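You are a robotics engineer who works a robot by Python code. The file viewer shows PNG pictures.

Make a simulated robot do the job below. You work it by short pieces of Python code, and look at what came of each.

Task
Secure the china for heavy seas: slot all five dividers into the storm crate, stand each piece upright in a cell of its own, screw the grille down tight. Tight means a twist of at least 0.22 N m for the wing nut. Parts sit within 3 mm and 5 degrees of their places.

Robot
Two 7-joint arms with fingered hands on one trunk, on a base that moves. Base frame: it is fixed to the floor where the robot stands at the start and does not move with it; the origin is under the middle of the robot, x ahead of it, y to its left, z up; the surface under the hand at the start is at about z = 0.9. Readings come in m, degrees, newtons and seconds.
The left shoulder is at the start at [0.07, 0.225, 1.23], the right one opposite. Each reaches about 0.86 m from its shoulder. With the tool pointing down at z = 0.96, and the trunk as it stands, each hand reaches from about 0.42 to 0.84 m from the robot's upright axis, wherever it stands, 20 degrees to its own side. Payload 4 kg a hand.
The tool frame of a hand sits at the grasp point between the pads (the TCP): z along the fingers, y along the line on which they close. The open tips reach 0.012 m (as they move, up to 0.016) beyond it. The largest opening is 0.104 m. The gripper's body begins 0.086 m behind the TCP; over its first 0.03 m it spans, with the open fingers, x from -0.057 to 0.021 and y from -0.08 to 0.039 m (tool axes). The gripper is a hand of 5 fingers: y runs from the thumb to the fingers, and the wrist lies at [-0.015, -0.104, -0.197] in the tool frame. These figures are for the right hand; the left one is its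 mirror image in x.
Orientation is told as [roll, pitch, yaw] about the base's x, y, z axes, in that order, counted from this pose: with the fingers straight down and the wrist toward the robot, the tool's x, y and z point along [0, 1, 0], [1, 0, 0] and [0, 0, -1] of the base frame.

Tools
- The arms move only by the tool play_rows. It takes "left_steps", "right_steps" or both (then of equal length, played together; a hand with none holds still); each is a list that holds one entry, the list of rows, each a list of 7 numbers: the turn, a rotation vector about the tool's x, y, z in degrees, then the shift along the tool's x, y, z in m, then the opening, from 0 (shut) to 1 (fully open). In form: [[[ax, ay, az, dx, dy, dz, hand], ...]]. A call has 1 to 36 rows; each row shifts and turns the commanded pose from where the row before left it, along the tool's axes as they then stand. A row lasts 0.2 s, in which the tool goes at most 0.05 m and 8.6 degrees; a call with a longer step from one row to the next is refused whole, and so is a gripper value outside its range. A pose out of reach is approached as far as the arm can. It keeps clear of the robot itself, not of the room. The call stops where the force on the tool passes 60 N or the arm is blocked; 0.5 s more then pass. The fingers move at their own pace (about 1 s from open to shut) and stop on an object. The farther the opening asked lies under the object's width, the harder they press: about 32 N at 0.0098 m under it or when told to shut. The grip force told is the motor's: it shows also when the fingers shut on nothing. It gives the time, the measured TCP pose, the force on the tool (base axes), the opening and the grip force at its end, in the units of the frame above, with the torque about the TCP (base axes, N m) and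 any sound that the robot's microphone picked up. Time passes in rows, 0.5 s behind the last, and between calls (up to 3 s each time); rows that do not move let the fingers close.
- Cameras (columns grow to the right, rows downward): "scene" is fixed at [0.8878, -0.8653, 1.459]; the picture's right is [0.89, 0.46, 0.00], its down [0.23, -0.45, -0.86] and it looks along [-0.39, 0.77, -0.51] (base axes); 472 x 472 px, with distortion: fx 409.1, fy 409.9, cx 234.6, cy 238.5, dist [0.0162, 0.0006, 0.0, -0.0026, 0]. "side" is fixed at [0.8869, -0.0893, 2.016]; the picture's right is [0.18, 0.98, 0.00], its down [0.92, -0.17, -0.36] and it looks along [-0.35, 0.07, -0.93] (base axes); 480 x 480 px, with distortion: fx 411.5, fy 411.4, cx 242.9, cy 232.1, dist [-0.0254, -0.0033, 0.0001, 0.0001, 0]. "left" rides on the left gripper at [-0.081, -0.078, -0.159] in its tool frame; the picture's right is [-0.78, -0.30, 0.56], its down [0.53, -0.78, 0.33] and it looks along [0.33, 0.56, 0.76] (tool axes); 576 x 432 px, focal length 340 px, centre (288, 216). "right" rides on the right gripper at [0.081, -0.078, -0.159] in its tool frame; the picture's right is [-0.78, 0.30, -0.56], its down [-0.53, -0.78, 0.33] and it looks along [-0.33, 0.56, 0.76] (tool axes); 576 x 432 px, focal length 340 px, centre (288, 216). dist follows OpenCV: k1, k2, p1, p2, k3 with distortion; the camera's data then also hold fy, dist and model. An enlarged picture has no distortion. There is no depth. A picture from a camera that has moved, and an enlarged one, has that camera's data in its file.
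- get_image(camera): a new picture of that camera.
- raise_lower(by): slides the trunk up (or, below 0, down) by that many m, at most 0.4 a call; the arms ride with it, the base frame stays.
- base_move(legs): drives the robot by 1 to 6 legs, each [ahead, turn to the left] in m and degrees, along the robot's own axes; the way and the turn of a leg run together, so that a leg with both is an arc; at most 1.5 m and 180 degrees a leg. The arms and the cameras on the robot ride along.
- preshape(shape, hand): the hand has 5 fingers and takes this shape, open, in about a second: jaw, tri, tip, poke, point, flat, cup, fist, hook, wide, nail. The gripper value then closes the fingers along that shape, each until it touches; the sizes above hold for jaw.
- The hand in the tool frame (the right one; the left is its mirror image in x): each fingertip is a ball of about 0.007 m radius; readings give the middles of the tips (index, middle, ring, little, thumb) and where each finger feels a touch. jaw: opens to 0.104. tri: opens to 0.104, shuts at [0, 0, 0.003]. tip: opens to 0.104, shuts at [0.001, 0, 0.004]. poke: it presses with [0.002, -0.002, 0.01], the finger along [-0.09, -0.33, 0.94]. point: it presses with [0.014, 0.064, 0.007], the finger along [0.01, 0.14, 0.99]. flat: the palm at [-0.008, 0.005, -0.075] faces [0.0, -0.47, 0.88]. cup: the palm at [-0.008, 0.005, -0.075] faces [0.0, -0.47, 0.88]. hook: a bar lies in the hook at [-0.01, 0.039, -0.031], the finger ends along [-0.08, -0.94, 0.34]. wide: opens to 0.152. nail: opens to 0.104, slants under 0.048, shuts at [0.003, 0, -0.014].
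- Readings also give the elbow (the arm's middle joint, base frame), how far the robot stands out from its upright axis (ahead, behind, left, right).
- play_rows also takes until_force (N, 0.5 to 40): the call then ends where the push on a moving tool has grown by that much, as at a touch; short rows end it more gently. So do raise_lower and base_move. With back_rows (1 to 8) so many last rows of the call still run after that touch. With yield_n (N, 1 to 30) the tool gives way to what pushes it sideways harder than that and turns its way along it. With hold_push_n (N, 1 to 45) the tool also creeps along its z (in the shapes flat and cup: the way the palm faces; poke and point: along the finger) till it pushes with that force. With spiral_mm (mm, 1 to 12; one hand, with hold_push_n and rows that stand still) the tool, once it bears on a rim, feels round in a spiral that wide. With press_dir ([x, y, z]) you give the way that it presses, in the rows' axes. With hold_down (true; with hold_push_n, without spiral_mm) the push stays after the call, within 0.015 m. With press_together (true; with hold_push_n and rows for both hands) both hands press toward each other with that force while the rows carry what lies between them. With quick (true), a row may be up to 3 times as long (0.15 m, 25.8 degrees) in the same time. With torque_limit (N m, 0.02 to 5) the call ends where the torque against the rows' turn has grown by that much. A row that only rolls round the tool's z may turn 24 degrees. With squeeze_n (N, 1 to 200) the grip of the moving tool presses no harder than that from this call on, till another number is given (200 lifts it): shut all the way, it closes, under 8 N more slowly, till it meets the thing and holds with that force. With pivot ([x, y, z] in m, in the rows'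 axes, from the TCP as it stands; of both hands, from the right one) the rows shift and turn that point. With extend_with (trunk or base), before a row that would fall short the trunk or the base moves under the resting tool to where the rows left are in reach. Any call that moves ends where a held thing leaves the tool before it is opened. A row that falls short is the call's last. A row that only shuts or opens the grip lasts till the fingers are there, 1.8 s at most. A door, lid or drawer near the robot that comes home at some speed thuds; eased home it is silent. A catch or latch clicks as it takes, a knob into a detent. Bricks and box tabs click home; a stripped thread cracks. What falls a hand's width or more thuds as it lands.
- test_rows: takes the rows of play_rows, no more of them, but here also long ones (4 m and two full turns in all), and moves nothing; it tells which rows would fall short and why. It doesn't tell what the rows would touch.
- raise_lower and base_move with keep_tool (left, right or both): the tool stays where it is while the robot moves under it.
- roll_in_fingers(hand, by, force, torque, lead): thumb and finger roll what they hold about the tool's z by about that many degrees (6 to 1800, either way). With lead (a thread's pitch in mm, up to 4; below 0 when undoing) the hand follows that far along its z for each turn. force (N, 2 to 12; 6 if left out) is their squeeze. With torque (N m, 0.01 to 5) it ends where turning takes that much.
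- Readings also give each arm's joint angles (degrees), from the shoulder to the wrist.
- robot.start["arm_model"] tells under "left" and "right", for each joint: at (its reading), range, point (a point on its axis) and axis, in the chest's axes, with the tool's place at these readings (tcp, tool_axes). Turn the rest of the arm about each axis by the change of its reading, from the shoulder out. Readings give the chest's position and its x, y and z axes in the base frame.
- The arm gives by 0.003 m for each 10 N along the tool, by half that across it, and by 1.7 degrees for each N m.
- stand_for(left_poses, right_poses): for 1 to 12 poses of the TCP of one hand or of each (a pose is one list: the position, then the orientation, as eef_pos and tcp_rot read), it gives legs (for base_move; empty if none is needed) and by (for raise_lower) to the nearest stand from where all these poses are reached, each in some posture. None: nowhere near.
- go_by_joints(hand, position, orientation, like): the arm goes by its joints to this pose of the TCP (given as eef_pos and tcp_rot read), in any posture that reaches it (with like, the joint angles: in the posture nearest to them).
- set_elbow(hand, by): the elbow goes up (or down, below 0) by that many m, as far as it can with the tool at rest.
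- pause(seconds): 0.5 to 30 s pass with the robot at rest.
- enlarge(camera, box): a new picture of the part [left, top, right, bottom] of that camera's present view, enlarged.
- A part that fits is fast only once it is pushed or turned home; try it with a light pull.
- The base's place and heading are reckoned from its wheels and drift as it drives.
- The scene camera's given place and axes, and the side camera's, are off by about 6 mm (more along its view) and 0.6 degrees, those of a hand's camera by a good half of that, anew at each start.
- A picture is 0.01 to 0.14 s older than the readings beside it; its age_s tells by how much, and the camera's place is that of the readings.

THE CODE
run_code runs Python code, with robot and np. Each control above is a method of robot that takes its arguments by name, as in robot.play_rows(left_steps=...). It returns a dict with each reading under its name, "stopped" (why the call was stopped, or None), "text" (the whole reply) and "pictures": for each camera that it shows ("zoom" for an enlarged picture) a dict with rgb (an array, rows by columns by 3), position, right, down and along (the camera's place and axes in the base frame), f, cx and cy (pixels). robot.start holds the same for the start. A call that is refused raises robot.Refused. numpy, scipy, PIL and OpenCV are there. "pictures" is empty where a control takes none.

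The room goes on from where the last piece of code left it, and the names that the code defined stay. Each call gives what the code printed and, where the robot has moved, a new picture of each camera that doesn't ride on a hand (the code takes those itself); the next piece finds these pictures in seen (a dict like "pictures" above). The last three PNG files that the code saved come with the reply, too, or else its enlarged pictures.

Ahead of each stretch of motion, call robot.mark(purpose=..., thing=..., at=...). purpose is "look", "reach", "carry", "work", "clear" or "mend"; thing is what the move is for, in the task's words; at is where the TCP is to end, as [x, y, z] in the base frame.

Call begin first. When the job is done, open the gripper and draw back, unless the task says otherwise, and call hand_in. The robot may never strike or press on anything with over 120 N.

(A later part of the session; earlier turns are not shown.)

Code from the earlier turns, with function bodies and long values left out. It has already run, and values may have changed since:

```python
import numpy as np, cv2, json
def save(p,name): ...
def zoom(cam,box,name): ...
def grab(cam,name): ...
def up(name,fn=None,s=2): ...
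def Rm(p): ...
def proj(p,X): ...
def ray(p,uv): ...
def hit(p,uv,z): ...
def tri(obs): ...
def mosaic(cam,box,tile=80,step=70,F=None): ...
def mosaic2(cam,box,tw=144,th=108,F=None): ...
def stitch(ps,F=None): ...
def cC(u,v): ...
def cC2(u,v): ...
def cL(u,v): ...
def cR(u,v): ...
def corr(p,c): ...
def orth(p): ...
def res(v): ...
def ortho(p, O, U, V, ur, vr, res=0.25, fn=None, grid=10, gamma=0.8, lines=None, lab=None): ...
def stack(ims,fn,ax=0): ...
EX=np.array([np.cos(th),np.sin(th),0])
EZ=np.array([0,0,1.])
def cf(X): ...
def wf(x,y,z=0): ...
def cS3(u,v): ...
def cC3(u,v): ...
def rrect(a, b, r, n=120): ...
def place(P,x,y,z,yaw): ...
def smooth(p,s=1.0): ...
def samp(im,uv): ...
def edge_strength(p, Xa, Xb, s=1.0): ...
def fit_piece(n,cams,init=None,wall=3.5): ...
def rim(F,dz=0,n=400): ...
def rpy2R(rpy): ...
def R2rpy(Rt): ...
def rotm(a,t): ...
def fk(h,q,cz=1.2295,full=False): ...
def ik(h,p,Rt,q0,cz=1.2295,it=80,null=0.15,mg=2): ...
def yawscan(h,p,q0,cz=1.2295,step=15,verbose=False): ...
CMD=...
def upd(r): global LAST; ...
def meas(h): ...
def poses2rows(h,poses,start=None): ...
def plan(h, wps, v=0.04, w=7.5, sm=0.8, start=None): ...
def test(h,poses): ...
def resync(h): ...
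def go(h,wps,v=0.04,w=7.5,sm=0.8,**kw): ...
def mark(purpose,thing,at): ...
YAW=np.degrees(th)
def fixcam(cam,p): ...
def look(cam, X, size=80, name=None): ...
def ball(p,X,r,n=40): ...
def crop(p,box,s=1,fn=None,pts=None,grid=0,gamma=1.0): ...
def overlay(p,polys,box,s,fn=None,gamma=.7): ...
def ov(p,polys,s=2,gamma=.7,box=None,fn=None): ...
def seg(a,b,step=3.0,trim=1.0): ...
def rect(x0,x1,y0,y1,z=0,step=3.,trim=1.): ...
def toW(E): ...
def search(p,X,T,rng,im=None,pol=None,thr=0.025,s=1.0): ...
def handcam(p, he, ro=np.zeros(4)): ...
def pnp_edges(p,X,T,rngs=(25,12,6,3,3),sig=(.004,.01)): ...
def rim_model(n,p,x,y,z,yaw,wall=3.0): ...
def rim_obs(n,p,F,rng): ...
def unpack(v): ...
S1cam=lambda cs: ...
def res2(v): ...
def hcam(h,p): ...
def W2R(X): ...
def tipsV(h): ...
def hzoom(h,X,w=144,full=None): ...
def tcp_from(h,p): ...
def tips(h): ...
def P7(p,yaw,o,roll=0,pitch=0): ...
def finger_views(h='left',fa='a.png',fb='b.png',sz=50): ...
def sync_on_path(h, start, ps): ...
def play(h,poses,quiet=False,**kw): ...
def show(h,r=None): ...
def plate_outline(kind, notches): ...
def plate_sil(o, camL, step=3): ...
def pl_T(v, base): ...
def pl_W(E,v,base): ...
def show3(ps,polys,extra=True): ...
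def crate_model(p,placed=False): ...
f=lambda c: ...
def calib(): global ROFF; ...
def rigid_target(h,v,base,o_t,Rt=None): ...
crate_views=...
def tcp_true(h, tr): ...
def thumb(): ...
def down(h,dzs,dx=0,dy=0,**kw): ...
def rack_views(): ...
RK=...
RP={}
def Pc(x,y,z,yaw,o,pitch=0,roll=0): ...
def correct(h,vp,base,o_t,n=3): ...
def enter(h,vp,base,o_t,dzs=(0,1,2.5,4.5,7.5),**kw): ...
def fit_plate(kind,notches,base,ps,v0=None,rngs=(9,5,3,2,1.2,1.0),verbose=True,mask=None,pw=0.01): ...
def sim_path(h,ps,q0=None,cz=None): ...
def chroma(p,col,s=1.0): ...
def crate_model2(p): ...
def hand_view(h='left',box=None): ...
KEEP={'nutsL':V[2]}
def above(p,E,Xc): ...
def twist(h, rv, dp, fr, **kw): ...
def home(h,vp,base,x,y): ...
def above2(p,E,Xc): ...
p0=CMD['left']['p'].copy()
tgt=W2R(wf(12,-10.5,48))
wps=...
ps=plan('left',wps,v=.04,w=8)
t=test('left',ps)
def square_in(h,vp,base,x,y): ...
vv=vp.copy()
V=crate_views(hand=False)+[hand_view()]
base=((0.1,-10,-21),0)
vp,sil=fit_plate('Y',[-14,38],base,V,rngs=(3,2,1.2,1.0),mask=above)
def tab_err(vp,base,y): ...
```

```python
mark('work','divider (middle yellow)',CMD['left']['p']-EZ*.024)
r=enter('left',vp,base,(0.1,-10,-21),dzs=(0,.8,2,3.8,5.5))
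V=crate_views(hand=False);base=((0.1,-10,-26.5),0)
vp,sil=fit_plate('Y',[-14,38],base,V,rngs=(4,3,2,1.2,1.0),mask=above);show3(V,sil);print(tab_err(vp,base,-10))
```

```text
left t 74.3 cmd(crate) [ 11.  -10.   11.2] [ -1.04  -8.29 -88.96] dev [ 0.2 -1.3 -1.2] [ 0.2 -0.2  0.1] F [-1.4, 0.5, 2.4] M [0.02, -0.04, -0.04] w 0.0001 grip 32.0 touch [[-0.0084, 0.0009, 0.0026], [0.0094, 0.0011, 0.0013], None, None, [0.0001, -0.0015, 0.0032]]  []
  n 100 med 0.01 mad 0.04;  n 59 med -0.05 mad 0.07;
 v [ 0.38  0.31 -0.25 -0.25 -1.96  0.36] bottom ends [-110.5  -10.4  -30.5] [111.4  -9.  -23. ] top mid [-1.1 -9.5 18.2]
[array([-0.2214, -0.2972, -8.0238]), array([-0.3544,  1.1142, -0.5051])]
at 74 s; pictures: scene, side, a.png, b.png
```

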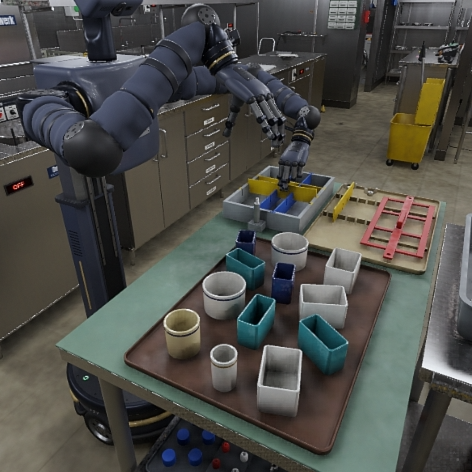

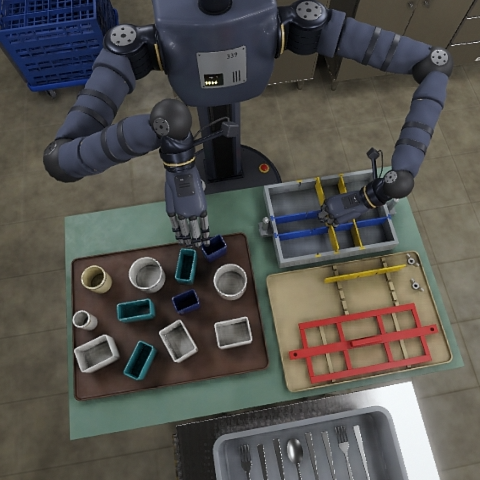

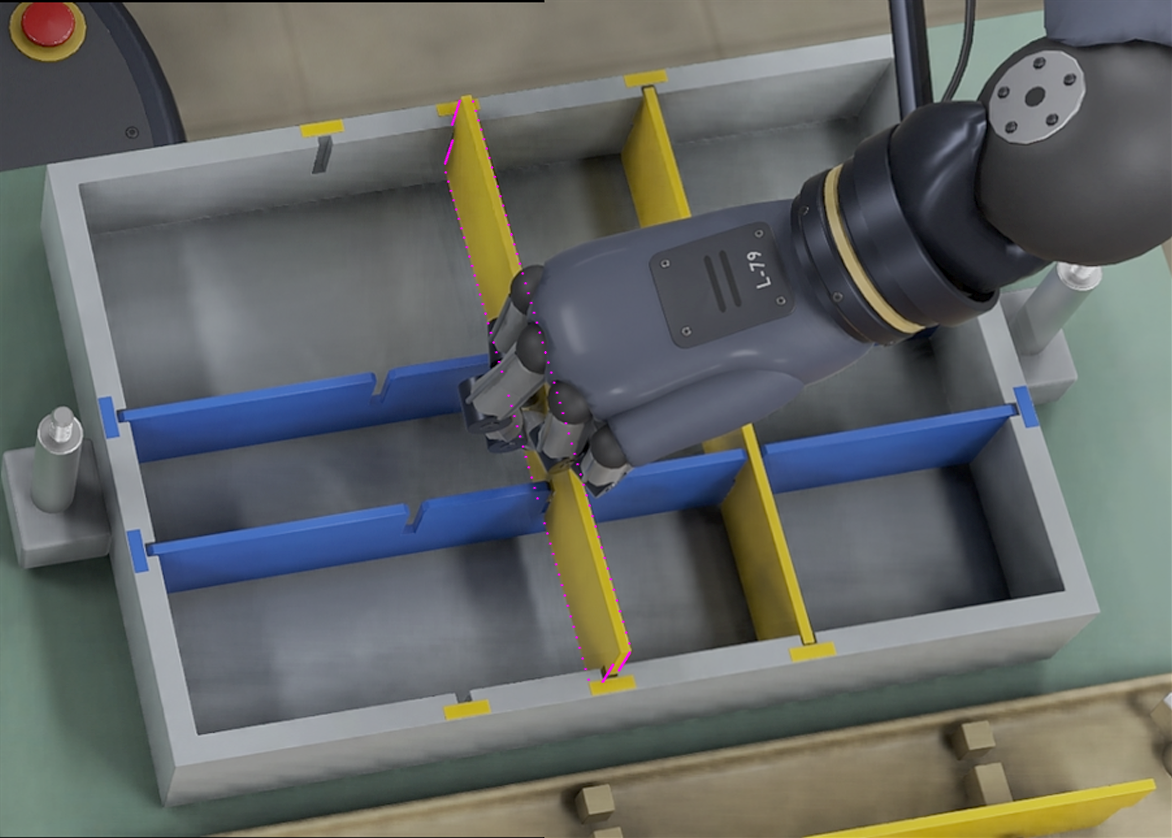

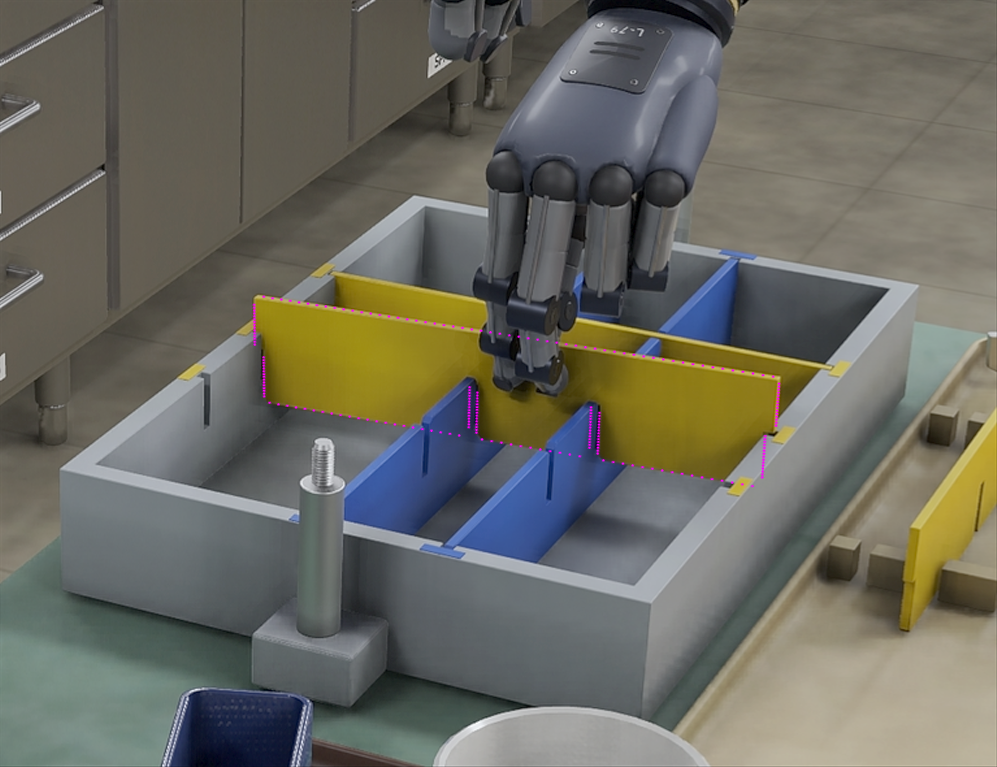

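```python
r=twist('left',[0,0,-1.1],[0,-.7,0],[.35,.7,1])
V=crate_views(hand=False)
vp,sil=fit_plate('Y',[-14,38],base,V,v0=vp,rngs=(4,3,2,1.2,1.0),mask=above);te=tab_err(vp,base,-10);print(te)
if max(te[0][2],te[1][2])<-1.5:
    r=home('left',vp,base,0.1,-10)
    V=crate_views(hand=False);base=((0.1,-10,-45),0)
    vp,sil=fit_plate('Y',[-14,38],base,V,rngs=(3,2,1.2,1.0),mask=above2,pw=np.array([5,.1,.1,.1,.1,.1]))
    VR=rack_views();k,nt,b,_=RK['Y1'];RP['Y1'],s=fit_plate(k,nt,b,VR,v0=[0,.7,0,0,0,0],rngs=(6,4,3,2,1.2,1.0),pw=np.array([.1,.3,3,5,.1,.1]));ov(VR[1],[s[1]],1.5,fn='c.png')
show3(V,sil)
```

```text
left t 75.0 cmd(crate) [ 11.  -10.7  11.2] [ -1.04  -8.29 -90.06] dev [ 0.3 -0.9 -1. ] [ 0.1 -0.   0.2] F [-2.1, 0.8, 0.9] M [-0.01, -0.07, 0.01] w 0.0001 grip 32.0 touch [[-0.0084, 0.0016, 0.0036], [0.0089, 0.0009, 0.0026], None, None, [-0.0003, -0.0034, 0.0031]]  []
  n 99 med 0.02 mad 0.05;  n 53 med -0.05 mad 0.07;
 v [ 0.66  0.21 -0.89  0.02 -2.33  0.38] bottom ends [-110.1  -10.5  -31.9] [111.7  -9.1 -22.9] top mid [-1.1 -9.8 17.6]
[array([-0.0595, -0.5291, -9.3784]), array([-0.2461,  0.9174, -0.4368])]
at 75 s; pictures: scene, side, a.png, b.png
```

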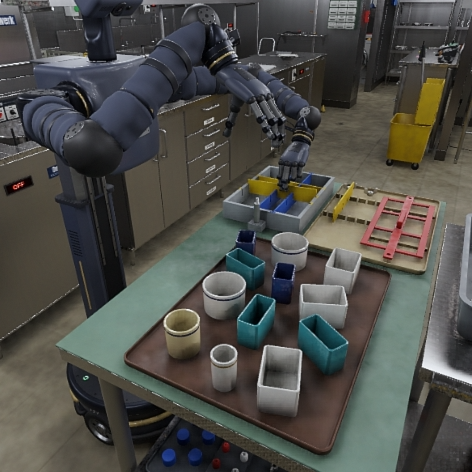

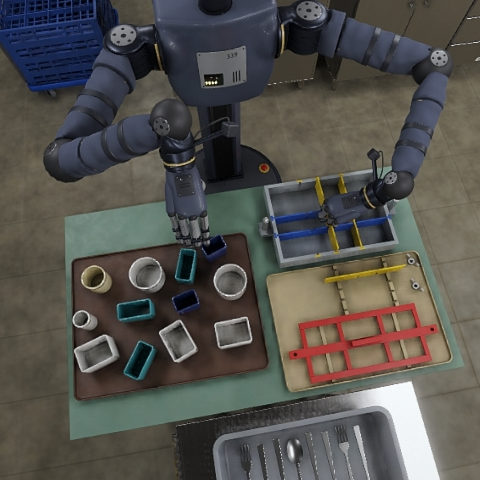

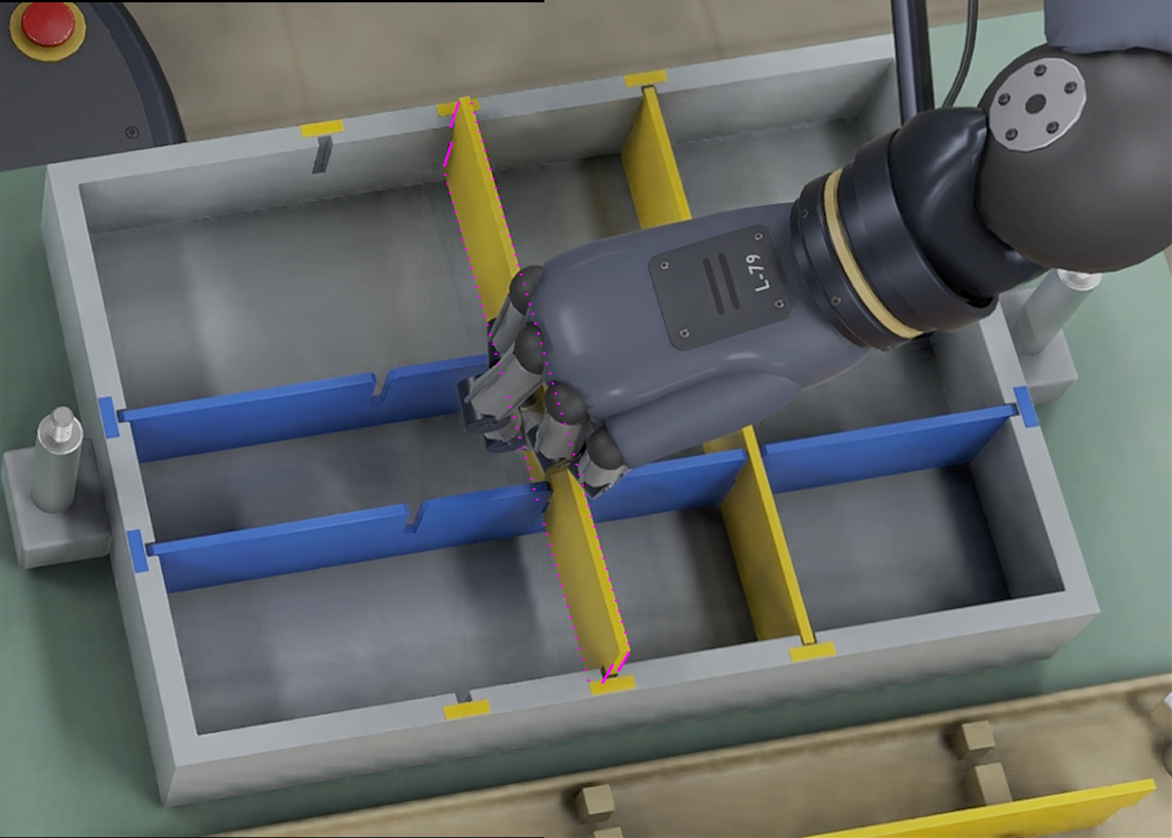

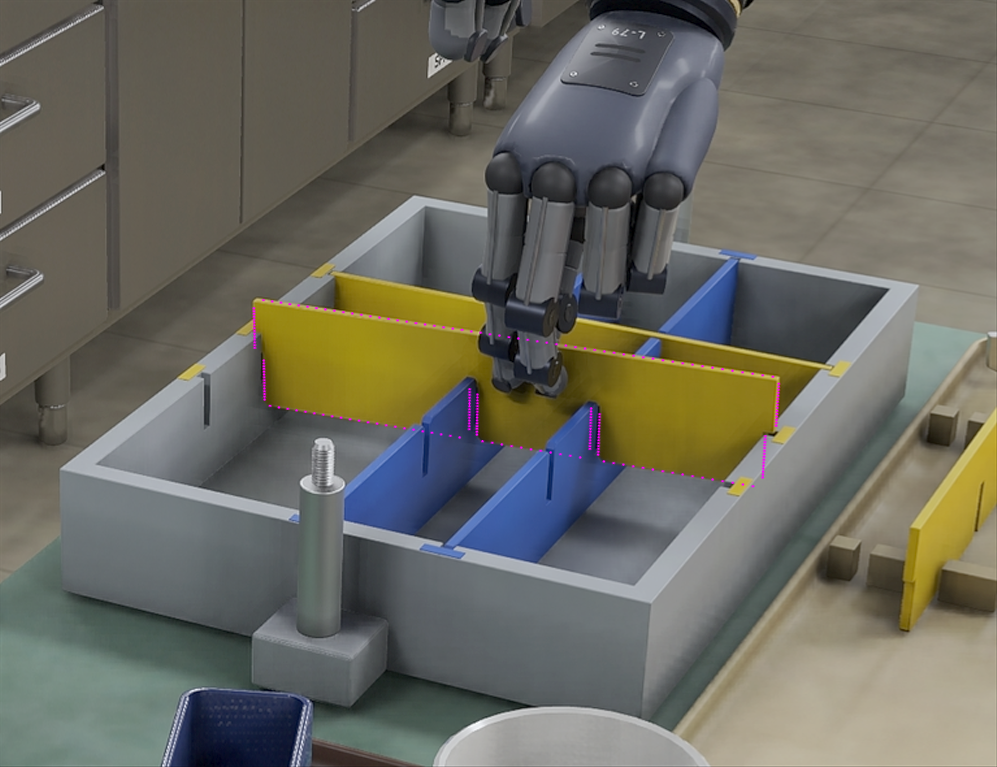

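```python
r=twist('left',[0,0,-.6],[0,-.6,2.0],[.35,.7,1])
V=crate_views(hand=False)
vp,sil=fit_plate('Y',[-14,38],base,V,v0=vp,rngs=(4,3,2,1.2,1.0),mask=above);te=tab_err(vp,base,-10);print(te)
thumb()
```

```text
left t 75.7 cmd(crate) [ 11.  -11.3  13.2] [ -1.04  -8.29 -90.66] dev [-0.2  1.1 -1.2] [-0.1 -0.   0.1] F [-2.8, 1.6, 0.4] M [0.01, -0.03, 0.01] w 0.0001 grip 32.2 touch [[-0.0077, 0.0009, 0.0026], [0.008, 0.0005, 0.0025], None, None, [0.0006, -0.0024, 0.003]]  []
  n 98 med 0.01 mad 0.04;  n 57 med -0.04 mad 0.05;
 v [ 0.46  0.15 -0.49  0.25 -2.1   0.36] bottom ends [-110.4  -10.5  -31.1] [111.5  -9.2 -22.9] top mid [ -1.1 -10.1  18. ]
[array([-0.1922, -0.6454, -8.5409]), array([-0.3446,  0.7315, -0.4698])]
at 76 s; pictures: scene, side, a.png
```

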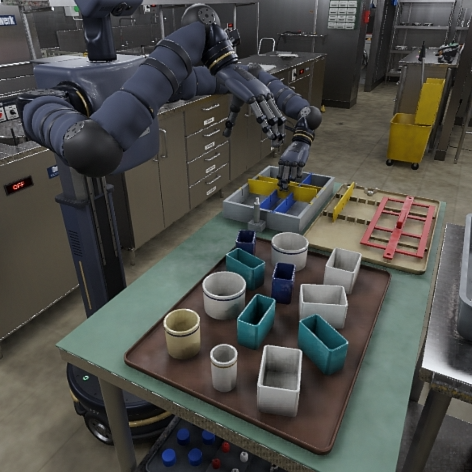

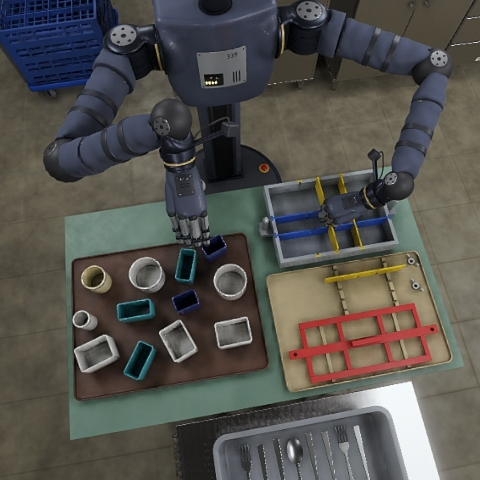

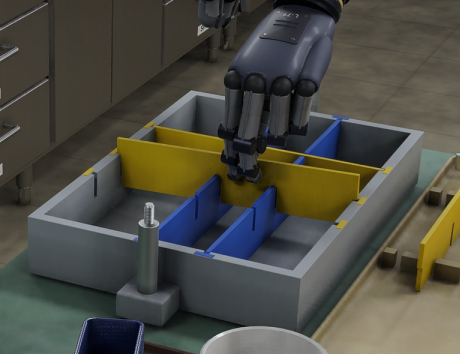

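```python
r=twist('left',[0,1.8,0.3],[-.6,0.2,1.2],[.35,.7,1])
V=crate_views(hand=False)
vp,sil=fit_plate('Y',[-14,38],base,V,v0=vp*[1,1,1,1,.3,1],rngs=(4,3,2,1.2,1.0),mask=above);te=tab_err(vp,base,-10);print(te)
thumb()
```

```text
left t 76.7 cmd(crate) [ 10.4 -11.1  14.4] [ -2.86  -8.27 -90.1 ] dev [-0.1 -0.2 -0.8] [ 0.2 -0.1 -0.1] F [0.2, 0.5, 0.1] M [-0.02, 0.0, 0.02] w 0.0001 grip 31.9 touch [[-0.008, 0.0008, 0.002], [0.0086, 0.0007, 0.0016], None, None, [0.0002, -0.0036, 0.0027]]  []
  n 97 med 0.00 mad 0.05;  n 66 med -0.03 mad 0.05;
 v [-1.33 -0.26  1.95 -0.24  1.2  -0.14] bottom ends [-112.2  -10.   -22.2] [109.7 -10.5 -26.9] top mid [ -0.3 -10.1  20.4]
[array([-0.7341,  0.1166,  0.251 ]), array([-0.7832, -0.4427, -4.36  ])]
at 77 s; pictures: scene, side, a.png
```

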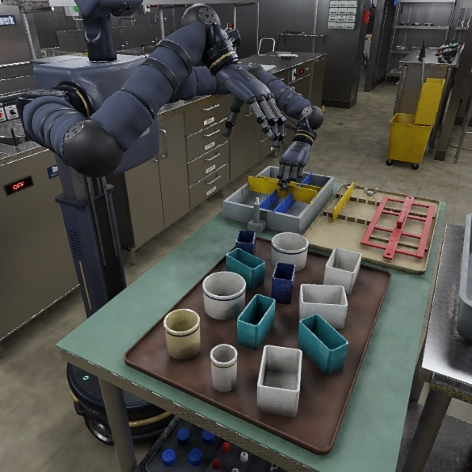

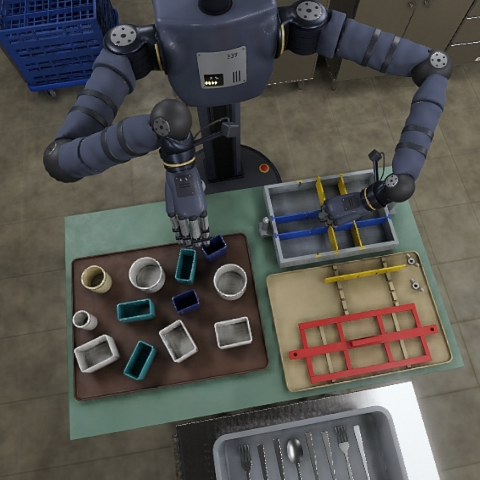

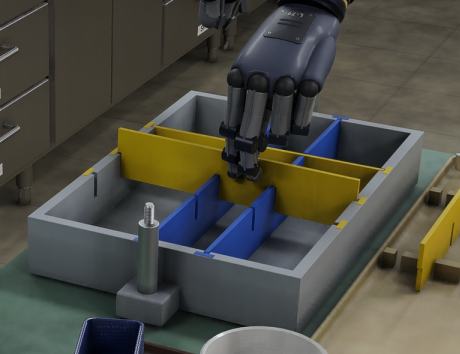

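```python
r=twist('left',[0,-.8,0],[.6,0,-3.5],[.3,.65,1],until_force=3.5)
V=crate_views(hand=False)
vp,sil=fit_plate('Y',[-14,38],base,V,v0=[0,0,-1.5,0,0,0],rngs=(4,3,2,1.2,1.0),mask=above);te=tab_err(vp,base,-10);print(te)
if max(te[0][2],te[1][2])<-1.5:
    r=home('left',vp,base,0.1,-10)
    V=crate_views(hand=False);base=((0.1,-10,-45),0)
    vp,sil=fit_plate('Y',[-14,38],base,V,rngs=(3,2,1.2,1.0),mask=above2,pw=np.array([5,.1,.1,.1,.1,.1]))
    VR=rack_views();k,nt,b,_=RK['Y1'];RP['Y1'],s=fit_plate(k,nt,b,VR,v0=[0,.7,0,0,0,0],rngs=(6,4,3,2,1.2,1.0),pw=np.array([.1,.3,3,5,.1,.1]));ov(VR[1],[s[1]],1.5,fn='c.png')
show3(V,sil)
```

```text
left t 77.6 cmd(crate) [ 11.  -11.1  10.9] [ -2.05  -8.28 -90.22] dev [-0.4  0.  -2.5] [ 0.1 -0.1  0.1] F [0.8, 0.8, -0.4] M [0.0, -0.01, 0.04] w 0.0001 grip 31.7 touch [[-0.0082, 0.001, 0.0032], [0.0094, 0.0011, 0.0019], None, None, [0.0005, -0.0031, 0.0026]]  []
  n 100 med 0.01 mad 0.04;  n 63 med -0.03 mad 0.05;
 v [-0.36 -0.48 -0.66 -0.55  0.62 -0.13] bottom ends [-111.3  -10.2  -26. ] [110.7 -10.7 -28.4] top mid [  0.2 -10.1  17.8]
[array([-0.0081, -0.0038, -3.4691]), array([-0.0216, -0.5268, -5.8506])]
left t 79.1 cmd(crate) [ 11.  -10.9  -8.3] [ -1.42  -7.74 -90.17] dev [0.7 0.1 1.8] [ 0.   0.1 -0. ] F [-0.9, 1.1, 4.5] M [0.04, -0.04, 0.03] w 0.0001 grip 31.9 touch [[-0.0092, 0.0005, 0.0027], [0.0091, 0.0014, 0.0009], None, None, [-0.0001, -0.003, 0.0032]]  []
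  n 68 med 0.01 mad 0.03;  n 39 med -0.16 mad 0.17;
 v [-0.   -0.08 -0.02 -0.1   0.08 -0.2 ] bottom ends [-110.9   -9.7  -44.9] [111.1 -10.5 -45.2] top mid [  0.2 -10.   -0. ]
  n 150 med -0.01 mad 0.03;  n 160 med 0.02 mad 0.04;
 v [-0.41  0.43  0.   -0.02  0.2   0.02] bottom ends [180.1 -55.3 -50. ] [180.1 166.7 -50. ] top mid [180.2  55.7  -5. ]
at 79 s; pictures: scene, side, c.png, a.png, b.png
```

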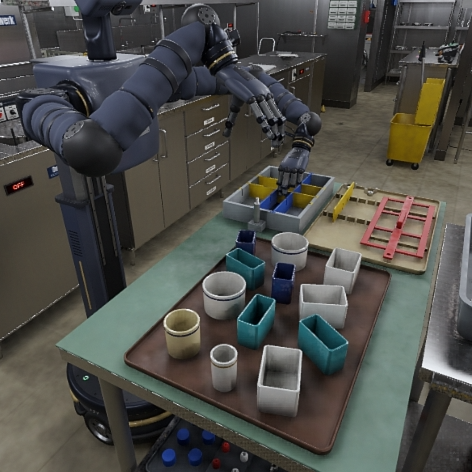

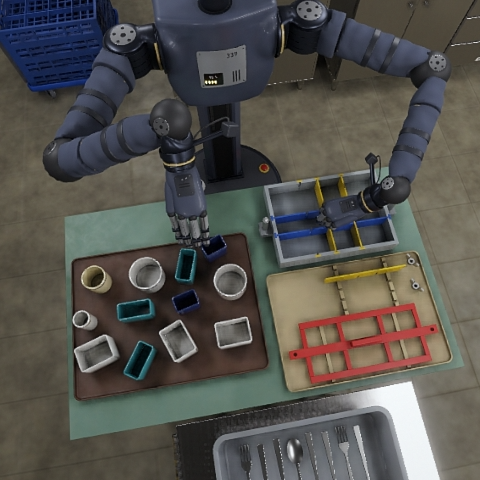

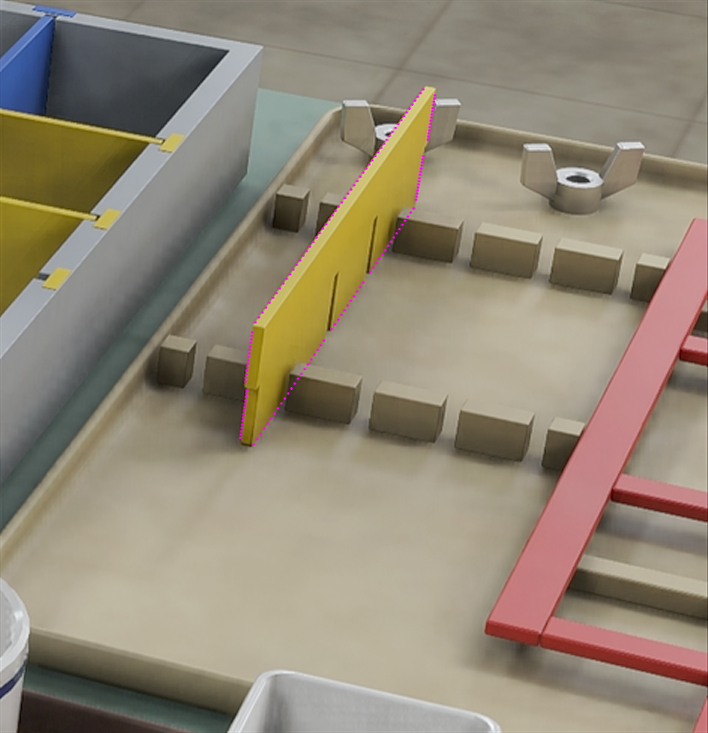

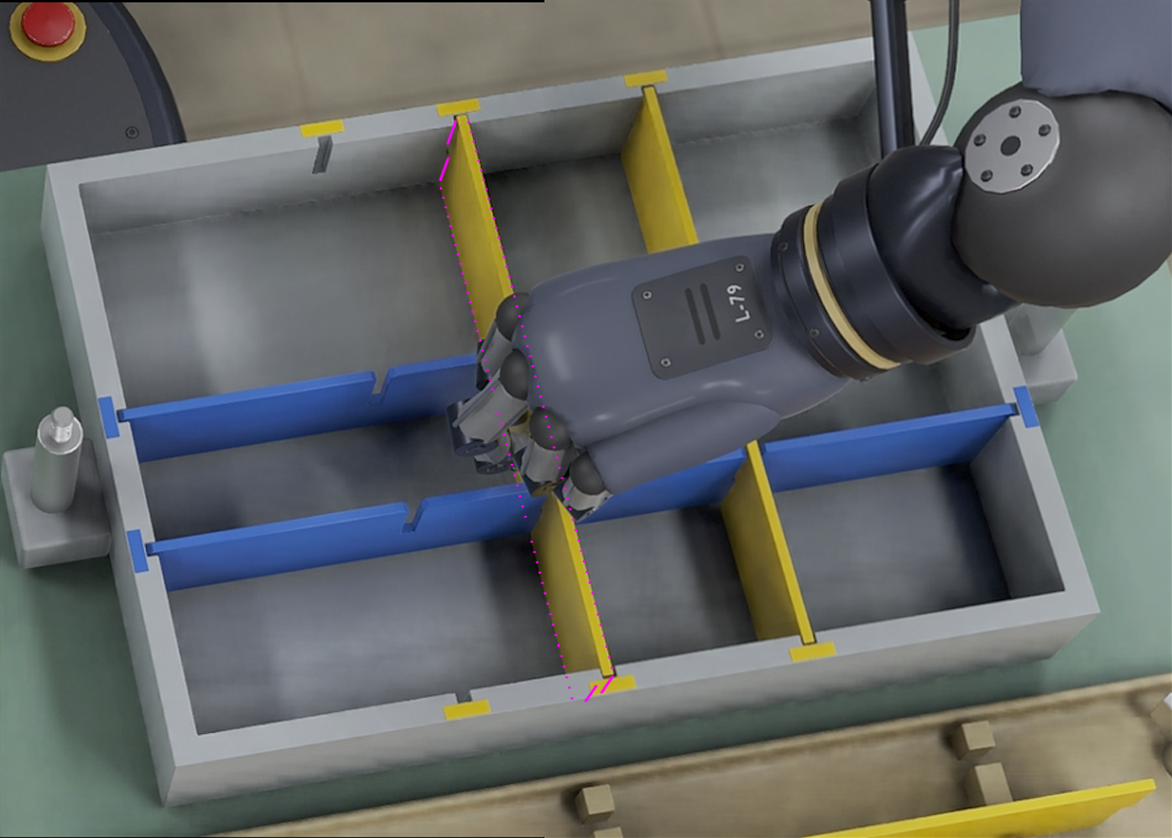

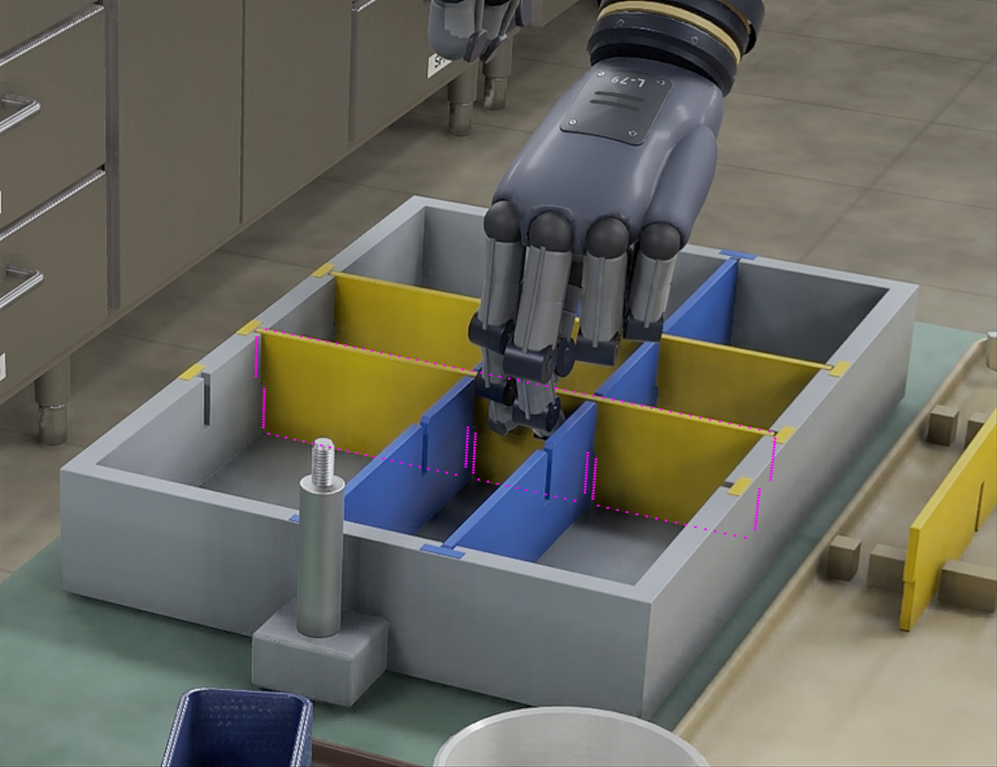

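```python
c=np.r_[CMD['left']['p'],CMD['left']['rpy'],0.16]
mark('clear','divider (middle yellow)',c[:3]+EZ*.03)
r=play('left',[c],quiet=True)
p0=c[:3];g=W2R(wf(180.8,67.7,-11))
wps=[(p0+EZ*.022,None,None,.015),(p0+EZ*.045+EX*.01,[0,-7,YAW-82],None),(W2R(wf(170,63,42)),[0,-7,YAW-8],None),(W2R(wf(180.8,67.7,20)),[0,-7,YAW],None,.025),(g,None,None,.011)]
ps=plan('left',wps,v=.04,w=8.2);t=test('left',ps);print(len(ps),t)
if t.startswith('every row'):
    mark('reach','divider (near yellow)',g)
    r=play('left',ps)
    if not r['stopped'] and not r.get('left_touch'):
        r=play('left',[np.r_[g,0,-7,YAW,0]]*2)
        tc=r.get('left_touch')
        if tc and tc[0] and tc[1] and tc[4]:
            p0=g;tgt=W2R(wf(11.3,-62.5,47.5))
            wps=[(p0+EZ*.018,None,None,.010),(p0+EZ*.07,None,None,.03),(W2R(wf(45,-40,70)),[0,-7,YAW-78],None),(W2R(wf(11.3,-62.5,62)),[-1,-7.5,YAW-89],None),(tgt,None,None,.015)]
            ps=plan('left',wps,v=.04,w=8);t=test('left',ps);print(len(ps),t)
            mark('carry','divider (near yellow)',tgt-EZ*.055)
            r=play('left',ps)
            V=crate_views(hand=False)+[hand_view()];base=((0,-62,8.5),0)
            vp,sil=fit_plate('Y',[-14,38],base,V,rngs=(6,4,3,3,2,1.2,1.0));show3(V,sil)
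```

```text
18 every row is in reach
left fingertips at the last pose, as now bent (base frame): [[0.674, 0.291, 0.939], [0.675, 0.309, 0.939], [0.646, 0.326, 0.996], [0.644, 0.337, 1.003], [0.644, 0.301, 0.936]]
left t 85.3 cmd(crate) [180.8  67.7 -11. ] [ 0.   -7.   -0.83] dev [-0.4  1.4 -1.6] [-0.2  0.2  0. ] F [0.3, 0.2, 0.6] M [0.02, -0.01, 0.0] w 0.0183 grip 0.1 touch None  []
left t 87.0 cmd(crate) [180.8  67.7 -11. ] [ 0.   -7.   -0.83] dev [-0.4  1.3 -1.5] [-0.2  0.2  0. ] F [-0.4, -0.7, 0.5] M [0.0, 0.0, -0.01] w 0.0 grip 31.9 touch [[-0.0088, 0.0012, 0.0034], [0.0091, 0.0011, 0.0026], None, None, [0.0004, -0.0035, 0.0033]]  [('left_mean force', [0.14, 0.08, -0.06]), ('right_mean force', [0.25, 0.0, -0.21])]
18 every row is in reach
left fingertips at the last pose, as now bent (base frame): [[0.479, 0.168, 0.998], [0.497, 0.168, 0.997], [0.513, 0.188, 1.06], [0.525, 0.19, 1.066], [0.488, 0.18, 0.997]]
left t 91.0 cmd(crate) [ 11.3 -62.5  47.5] [ -1.    -7.5  -89.83] dev [-0.   0.9 -1.1] [0.1 0.3 0.1] F [0.0, 0.2, -0.2] M [0.0, 0.0, 0.01] w 0.0 grip 32.1 touch [[-0.0092, 0.0005, 0.0026], [0.0088, 0.0009, 0.0023], None, None, [-0.0005, -0.003, 0.0024]]  []
hand cam corr [0.  1.4 0.3] [ 0.02 -0.14 -0.05] (np.int64(378), np.float64(0.6424226651912812))
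  n 131 med 0.01 mad 0.05;  n 86 med -0.17 mad 0.18;  n 172 med 0.01 mad 0.04;
 v [-1.78  0.68  1.3   0.83  1.53  1.52] bottom ends [-112.7  -64.3   12.7] [109.1 -58.3   6.9] top mid [ -0.6 -61.9  54.8]
at 91 s; pictures: scene, side, a.png, b.png, c.png
```

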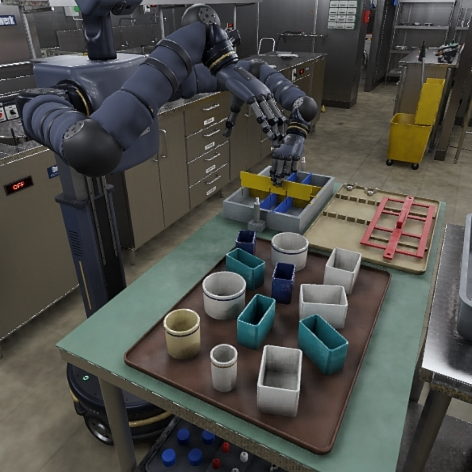

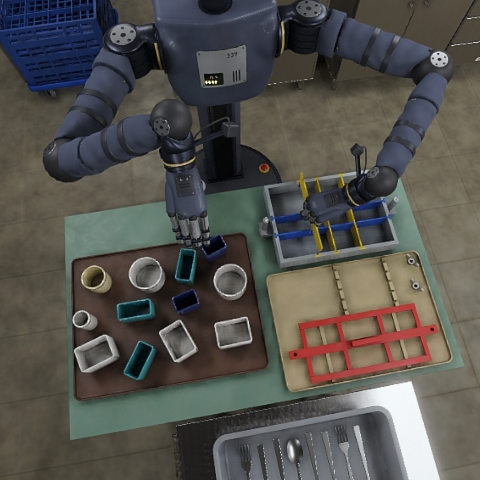

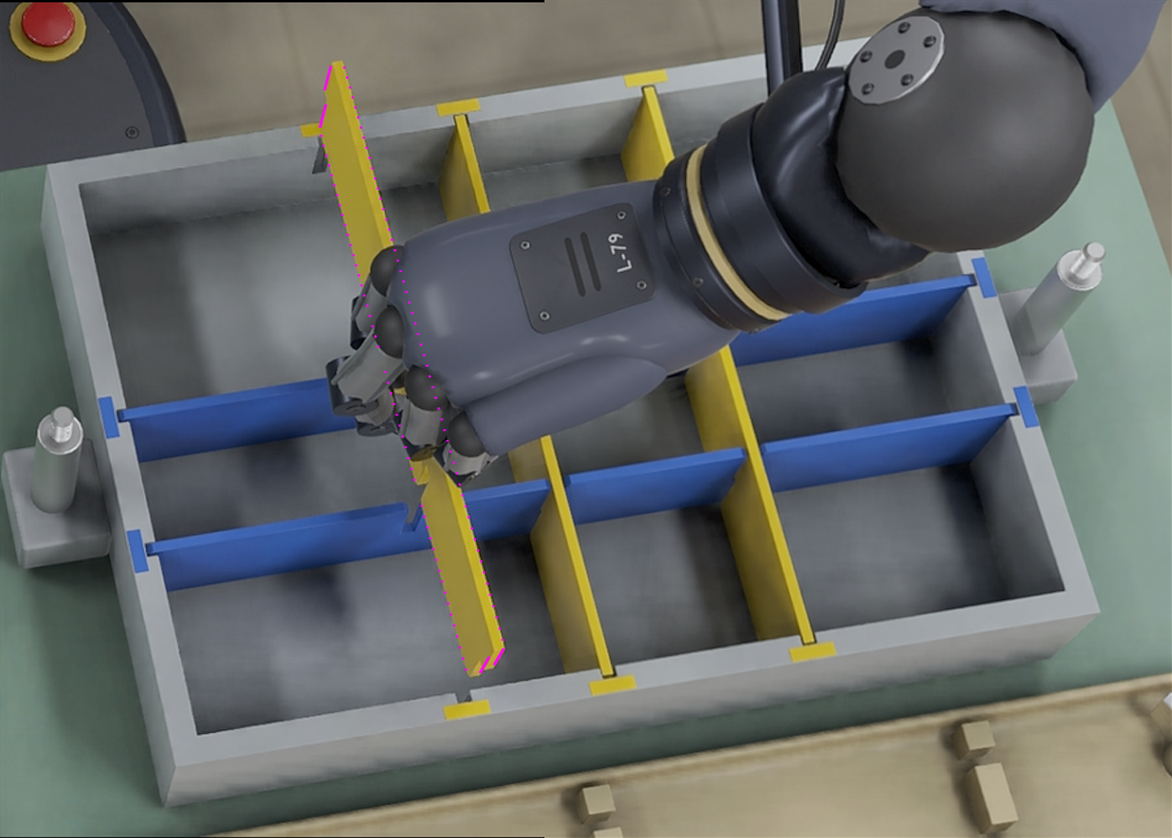

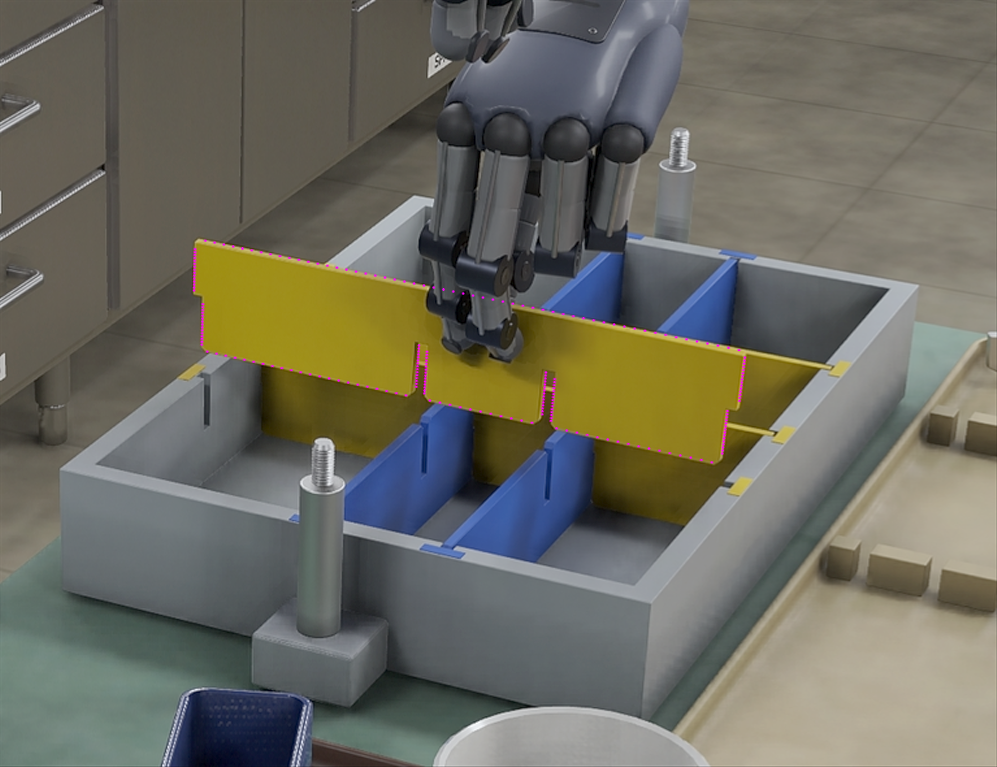

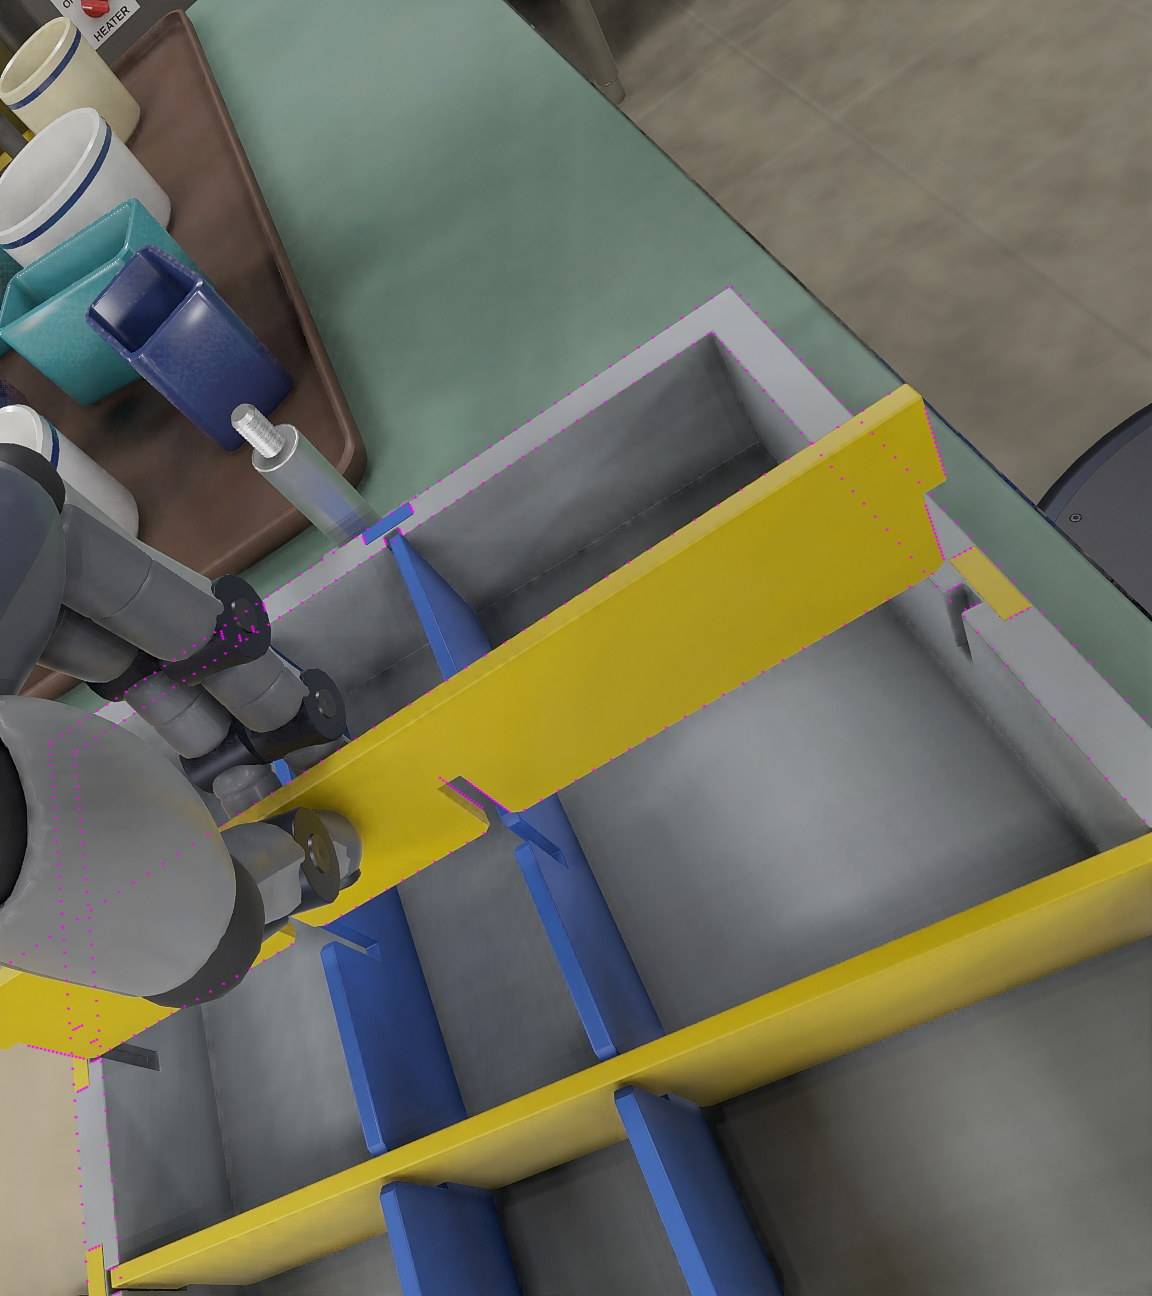

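```python
r=square_in('left',vp,base,0.1,-62)
V=crate_views(hand=False)+[hand_view()];base=((0.1,-62,-20),0)
vp,sil=fit_plate('Y',[-14,38],base,V,rngs=(4,3,2,1.2,1.0),mask=above);te=tab_err(vp,base,-62);print(te);thumb()
```

```text
left t 93.2 cmd(crate) [ 12.1 -63.   18. ] [  0.54  -8.33 -91.57] dev [ 1.5 -0.6 -0.2] [-0.1  0.1 -0.1] F [0.5, 0.2, 0.3] M [-0.01, 0.0, -0.01] w 0.0 grip 32.1 touch [[-0.0091, 0.001, 0.0037], [0.0093, 0.0007, 0.0032], None, None, [-0.0006, -0.0028, 0.0029]]  []
hand cam corr [-0.7  2.2  1.1] [ 0.03 -0.01 -0.06] (np.int64(352), np.float64(0.6515116090177407))
  n 98 med 0.03 mad 0.05;  n 75 med -0.09 mad 0.12;  n 102 med 0.02 mad 0.04;
 v [ 0.39 -0.07  0.46 -0.15 -0.08  1.  ] bottom ends [-110.5  -64.   -19.7] [111.5 -60.1 -19.4] top mid [  0.4 -61.9  25.5]
[array([ 0.4756, -1.926 ,  2.8155]), array([0.4419, 1.9148, 3.1078])]
at 93 s; pictures: scene, side, a.png
```

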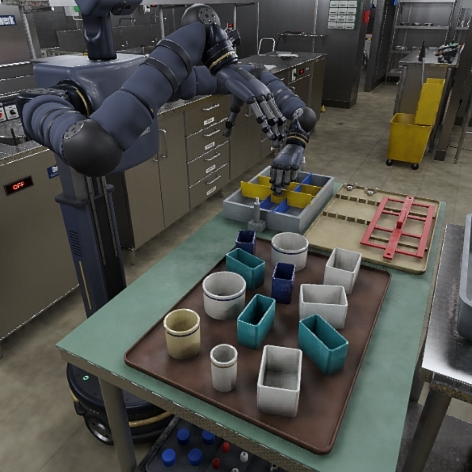

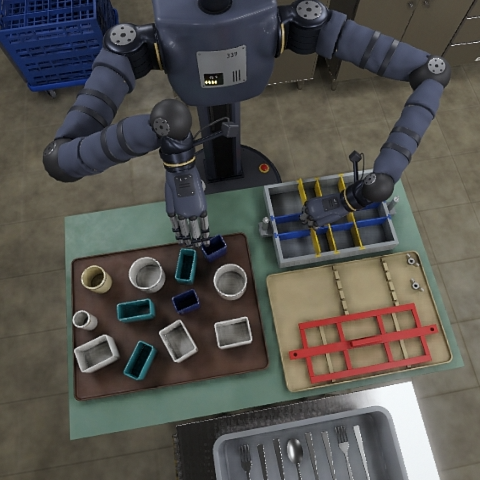

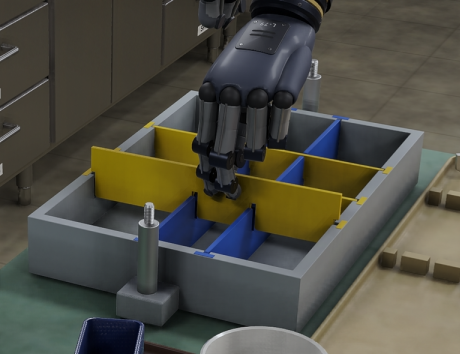

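```python
r=correct('left',vp,base,(0.1,-62,-21),n=2)
V=crate_views(hand=False)+[hand_view()];base=((0.1,-62,-21),0)
vp,sil=fit_plate('Y',[-14,38],base,V,rngs=(3,2,1.2,1.0),mask=above);te=tab_err(vp,base,-62);print(te);thumb()
```

```text
left t 93.9 cmd(crate) [ 11.8 -63.2  16.6] [  0.46  -8.18 -92.56] dev [ 1.2  0.5 -1. ] [-0.1  0.1  0.2] F [-0.2, -0.8, 0.0] M [0.02, 0.01, -0.01] w 0.0 grip 31.8 touch [[-0.009, 0.0011, 0.0033], [0.0094, 0.0002, 0.0027], None, None, [-0.0008, -0.003, 0.0029]]  []
hand cam corr [0.5 0.4 1.1] [ 0.   -0.03  0.19] (np.int64(373), np.float64(0.644102701096932))
  n 96 med 0.03 mad 0.05;  n 62 med -0.24 mad 0.33;  n 102 med 0.01 mad 0.04;
 v [ 0.27 -0.11 -0.47 -0.13 -0.2   0.44] bottom ends [-110.6  -63.   -21.9] [111.4 -61.3 -21.1] top mid [  0.2 -62.   23.5]
[array([ 0.2998, -0.9103,  0.6528]), array([0.2919, 0.7904, 1.4101])]
at 94 s; pictures: scene, side, a.png
```

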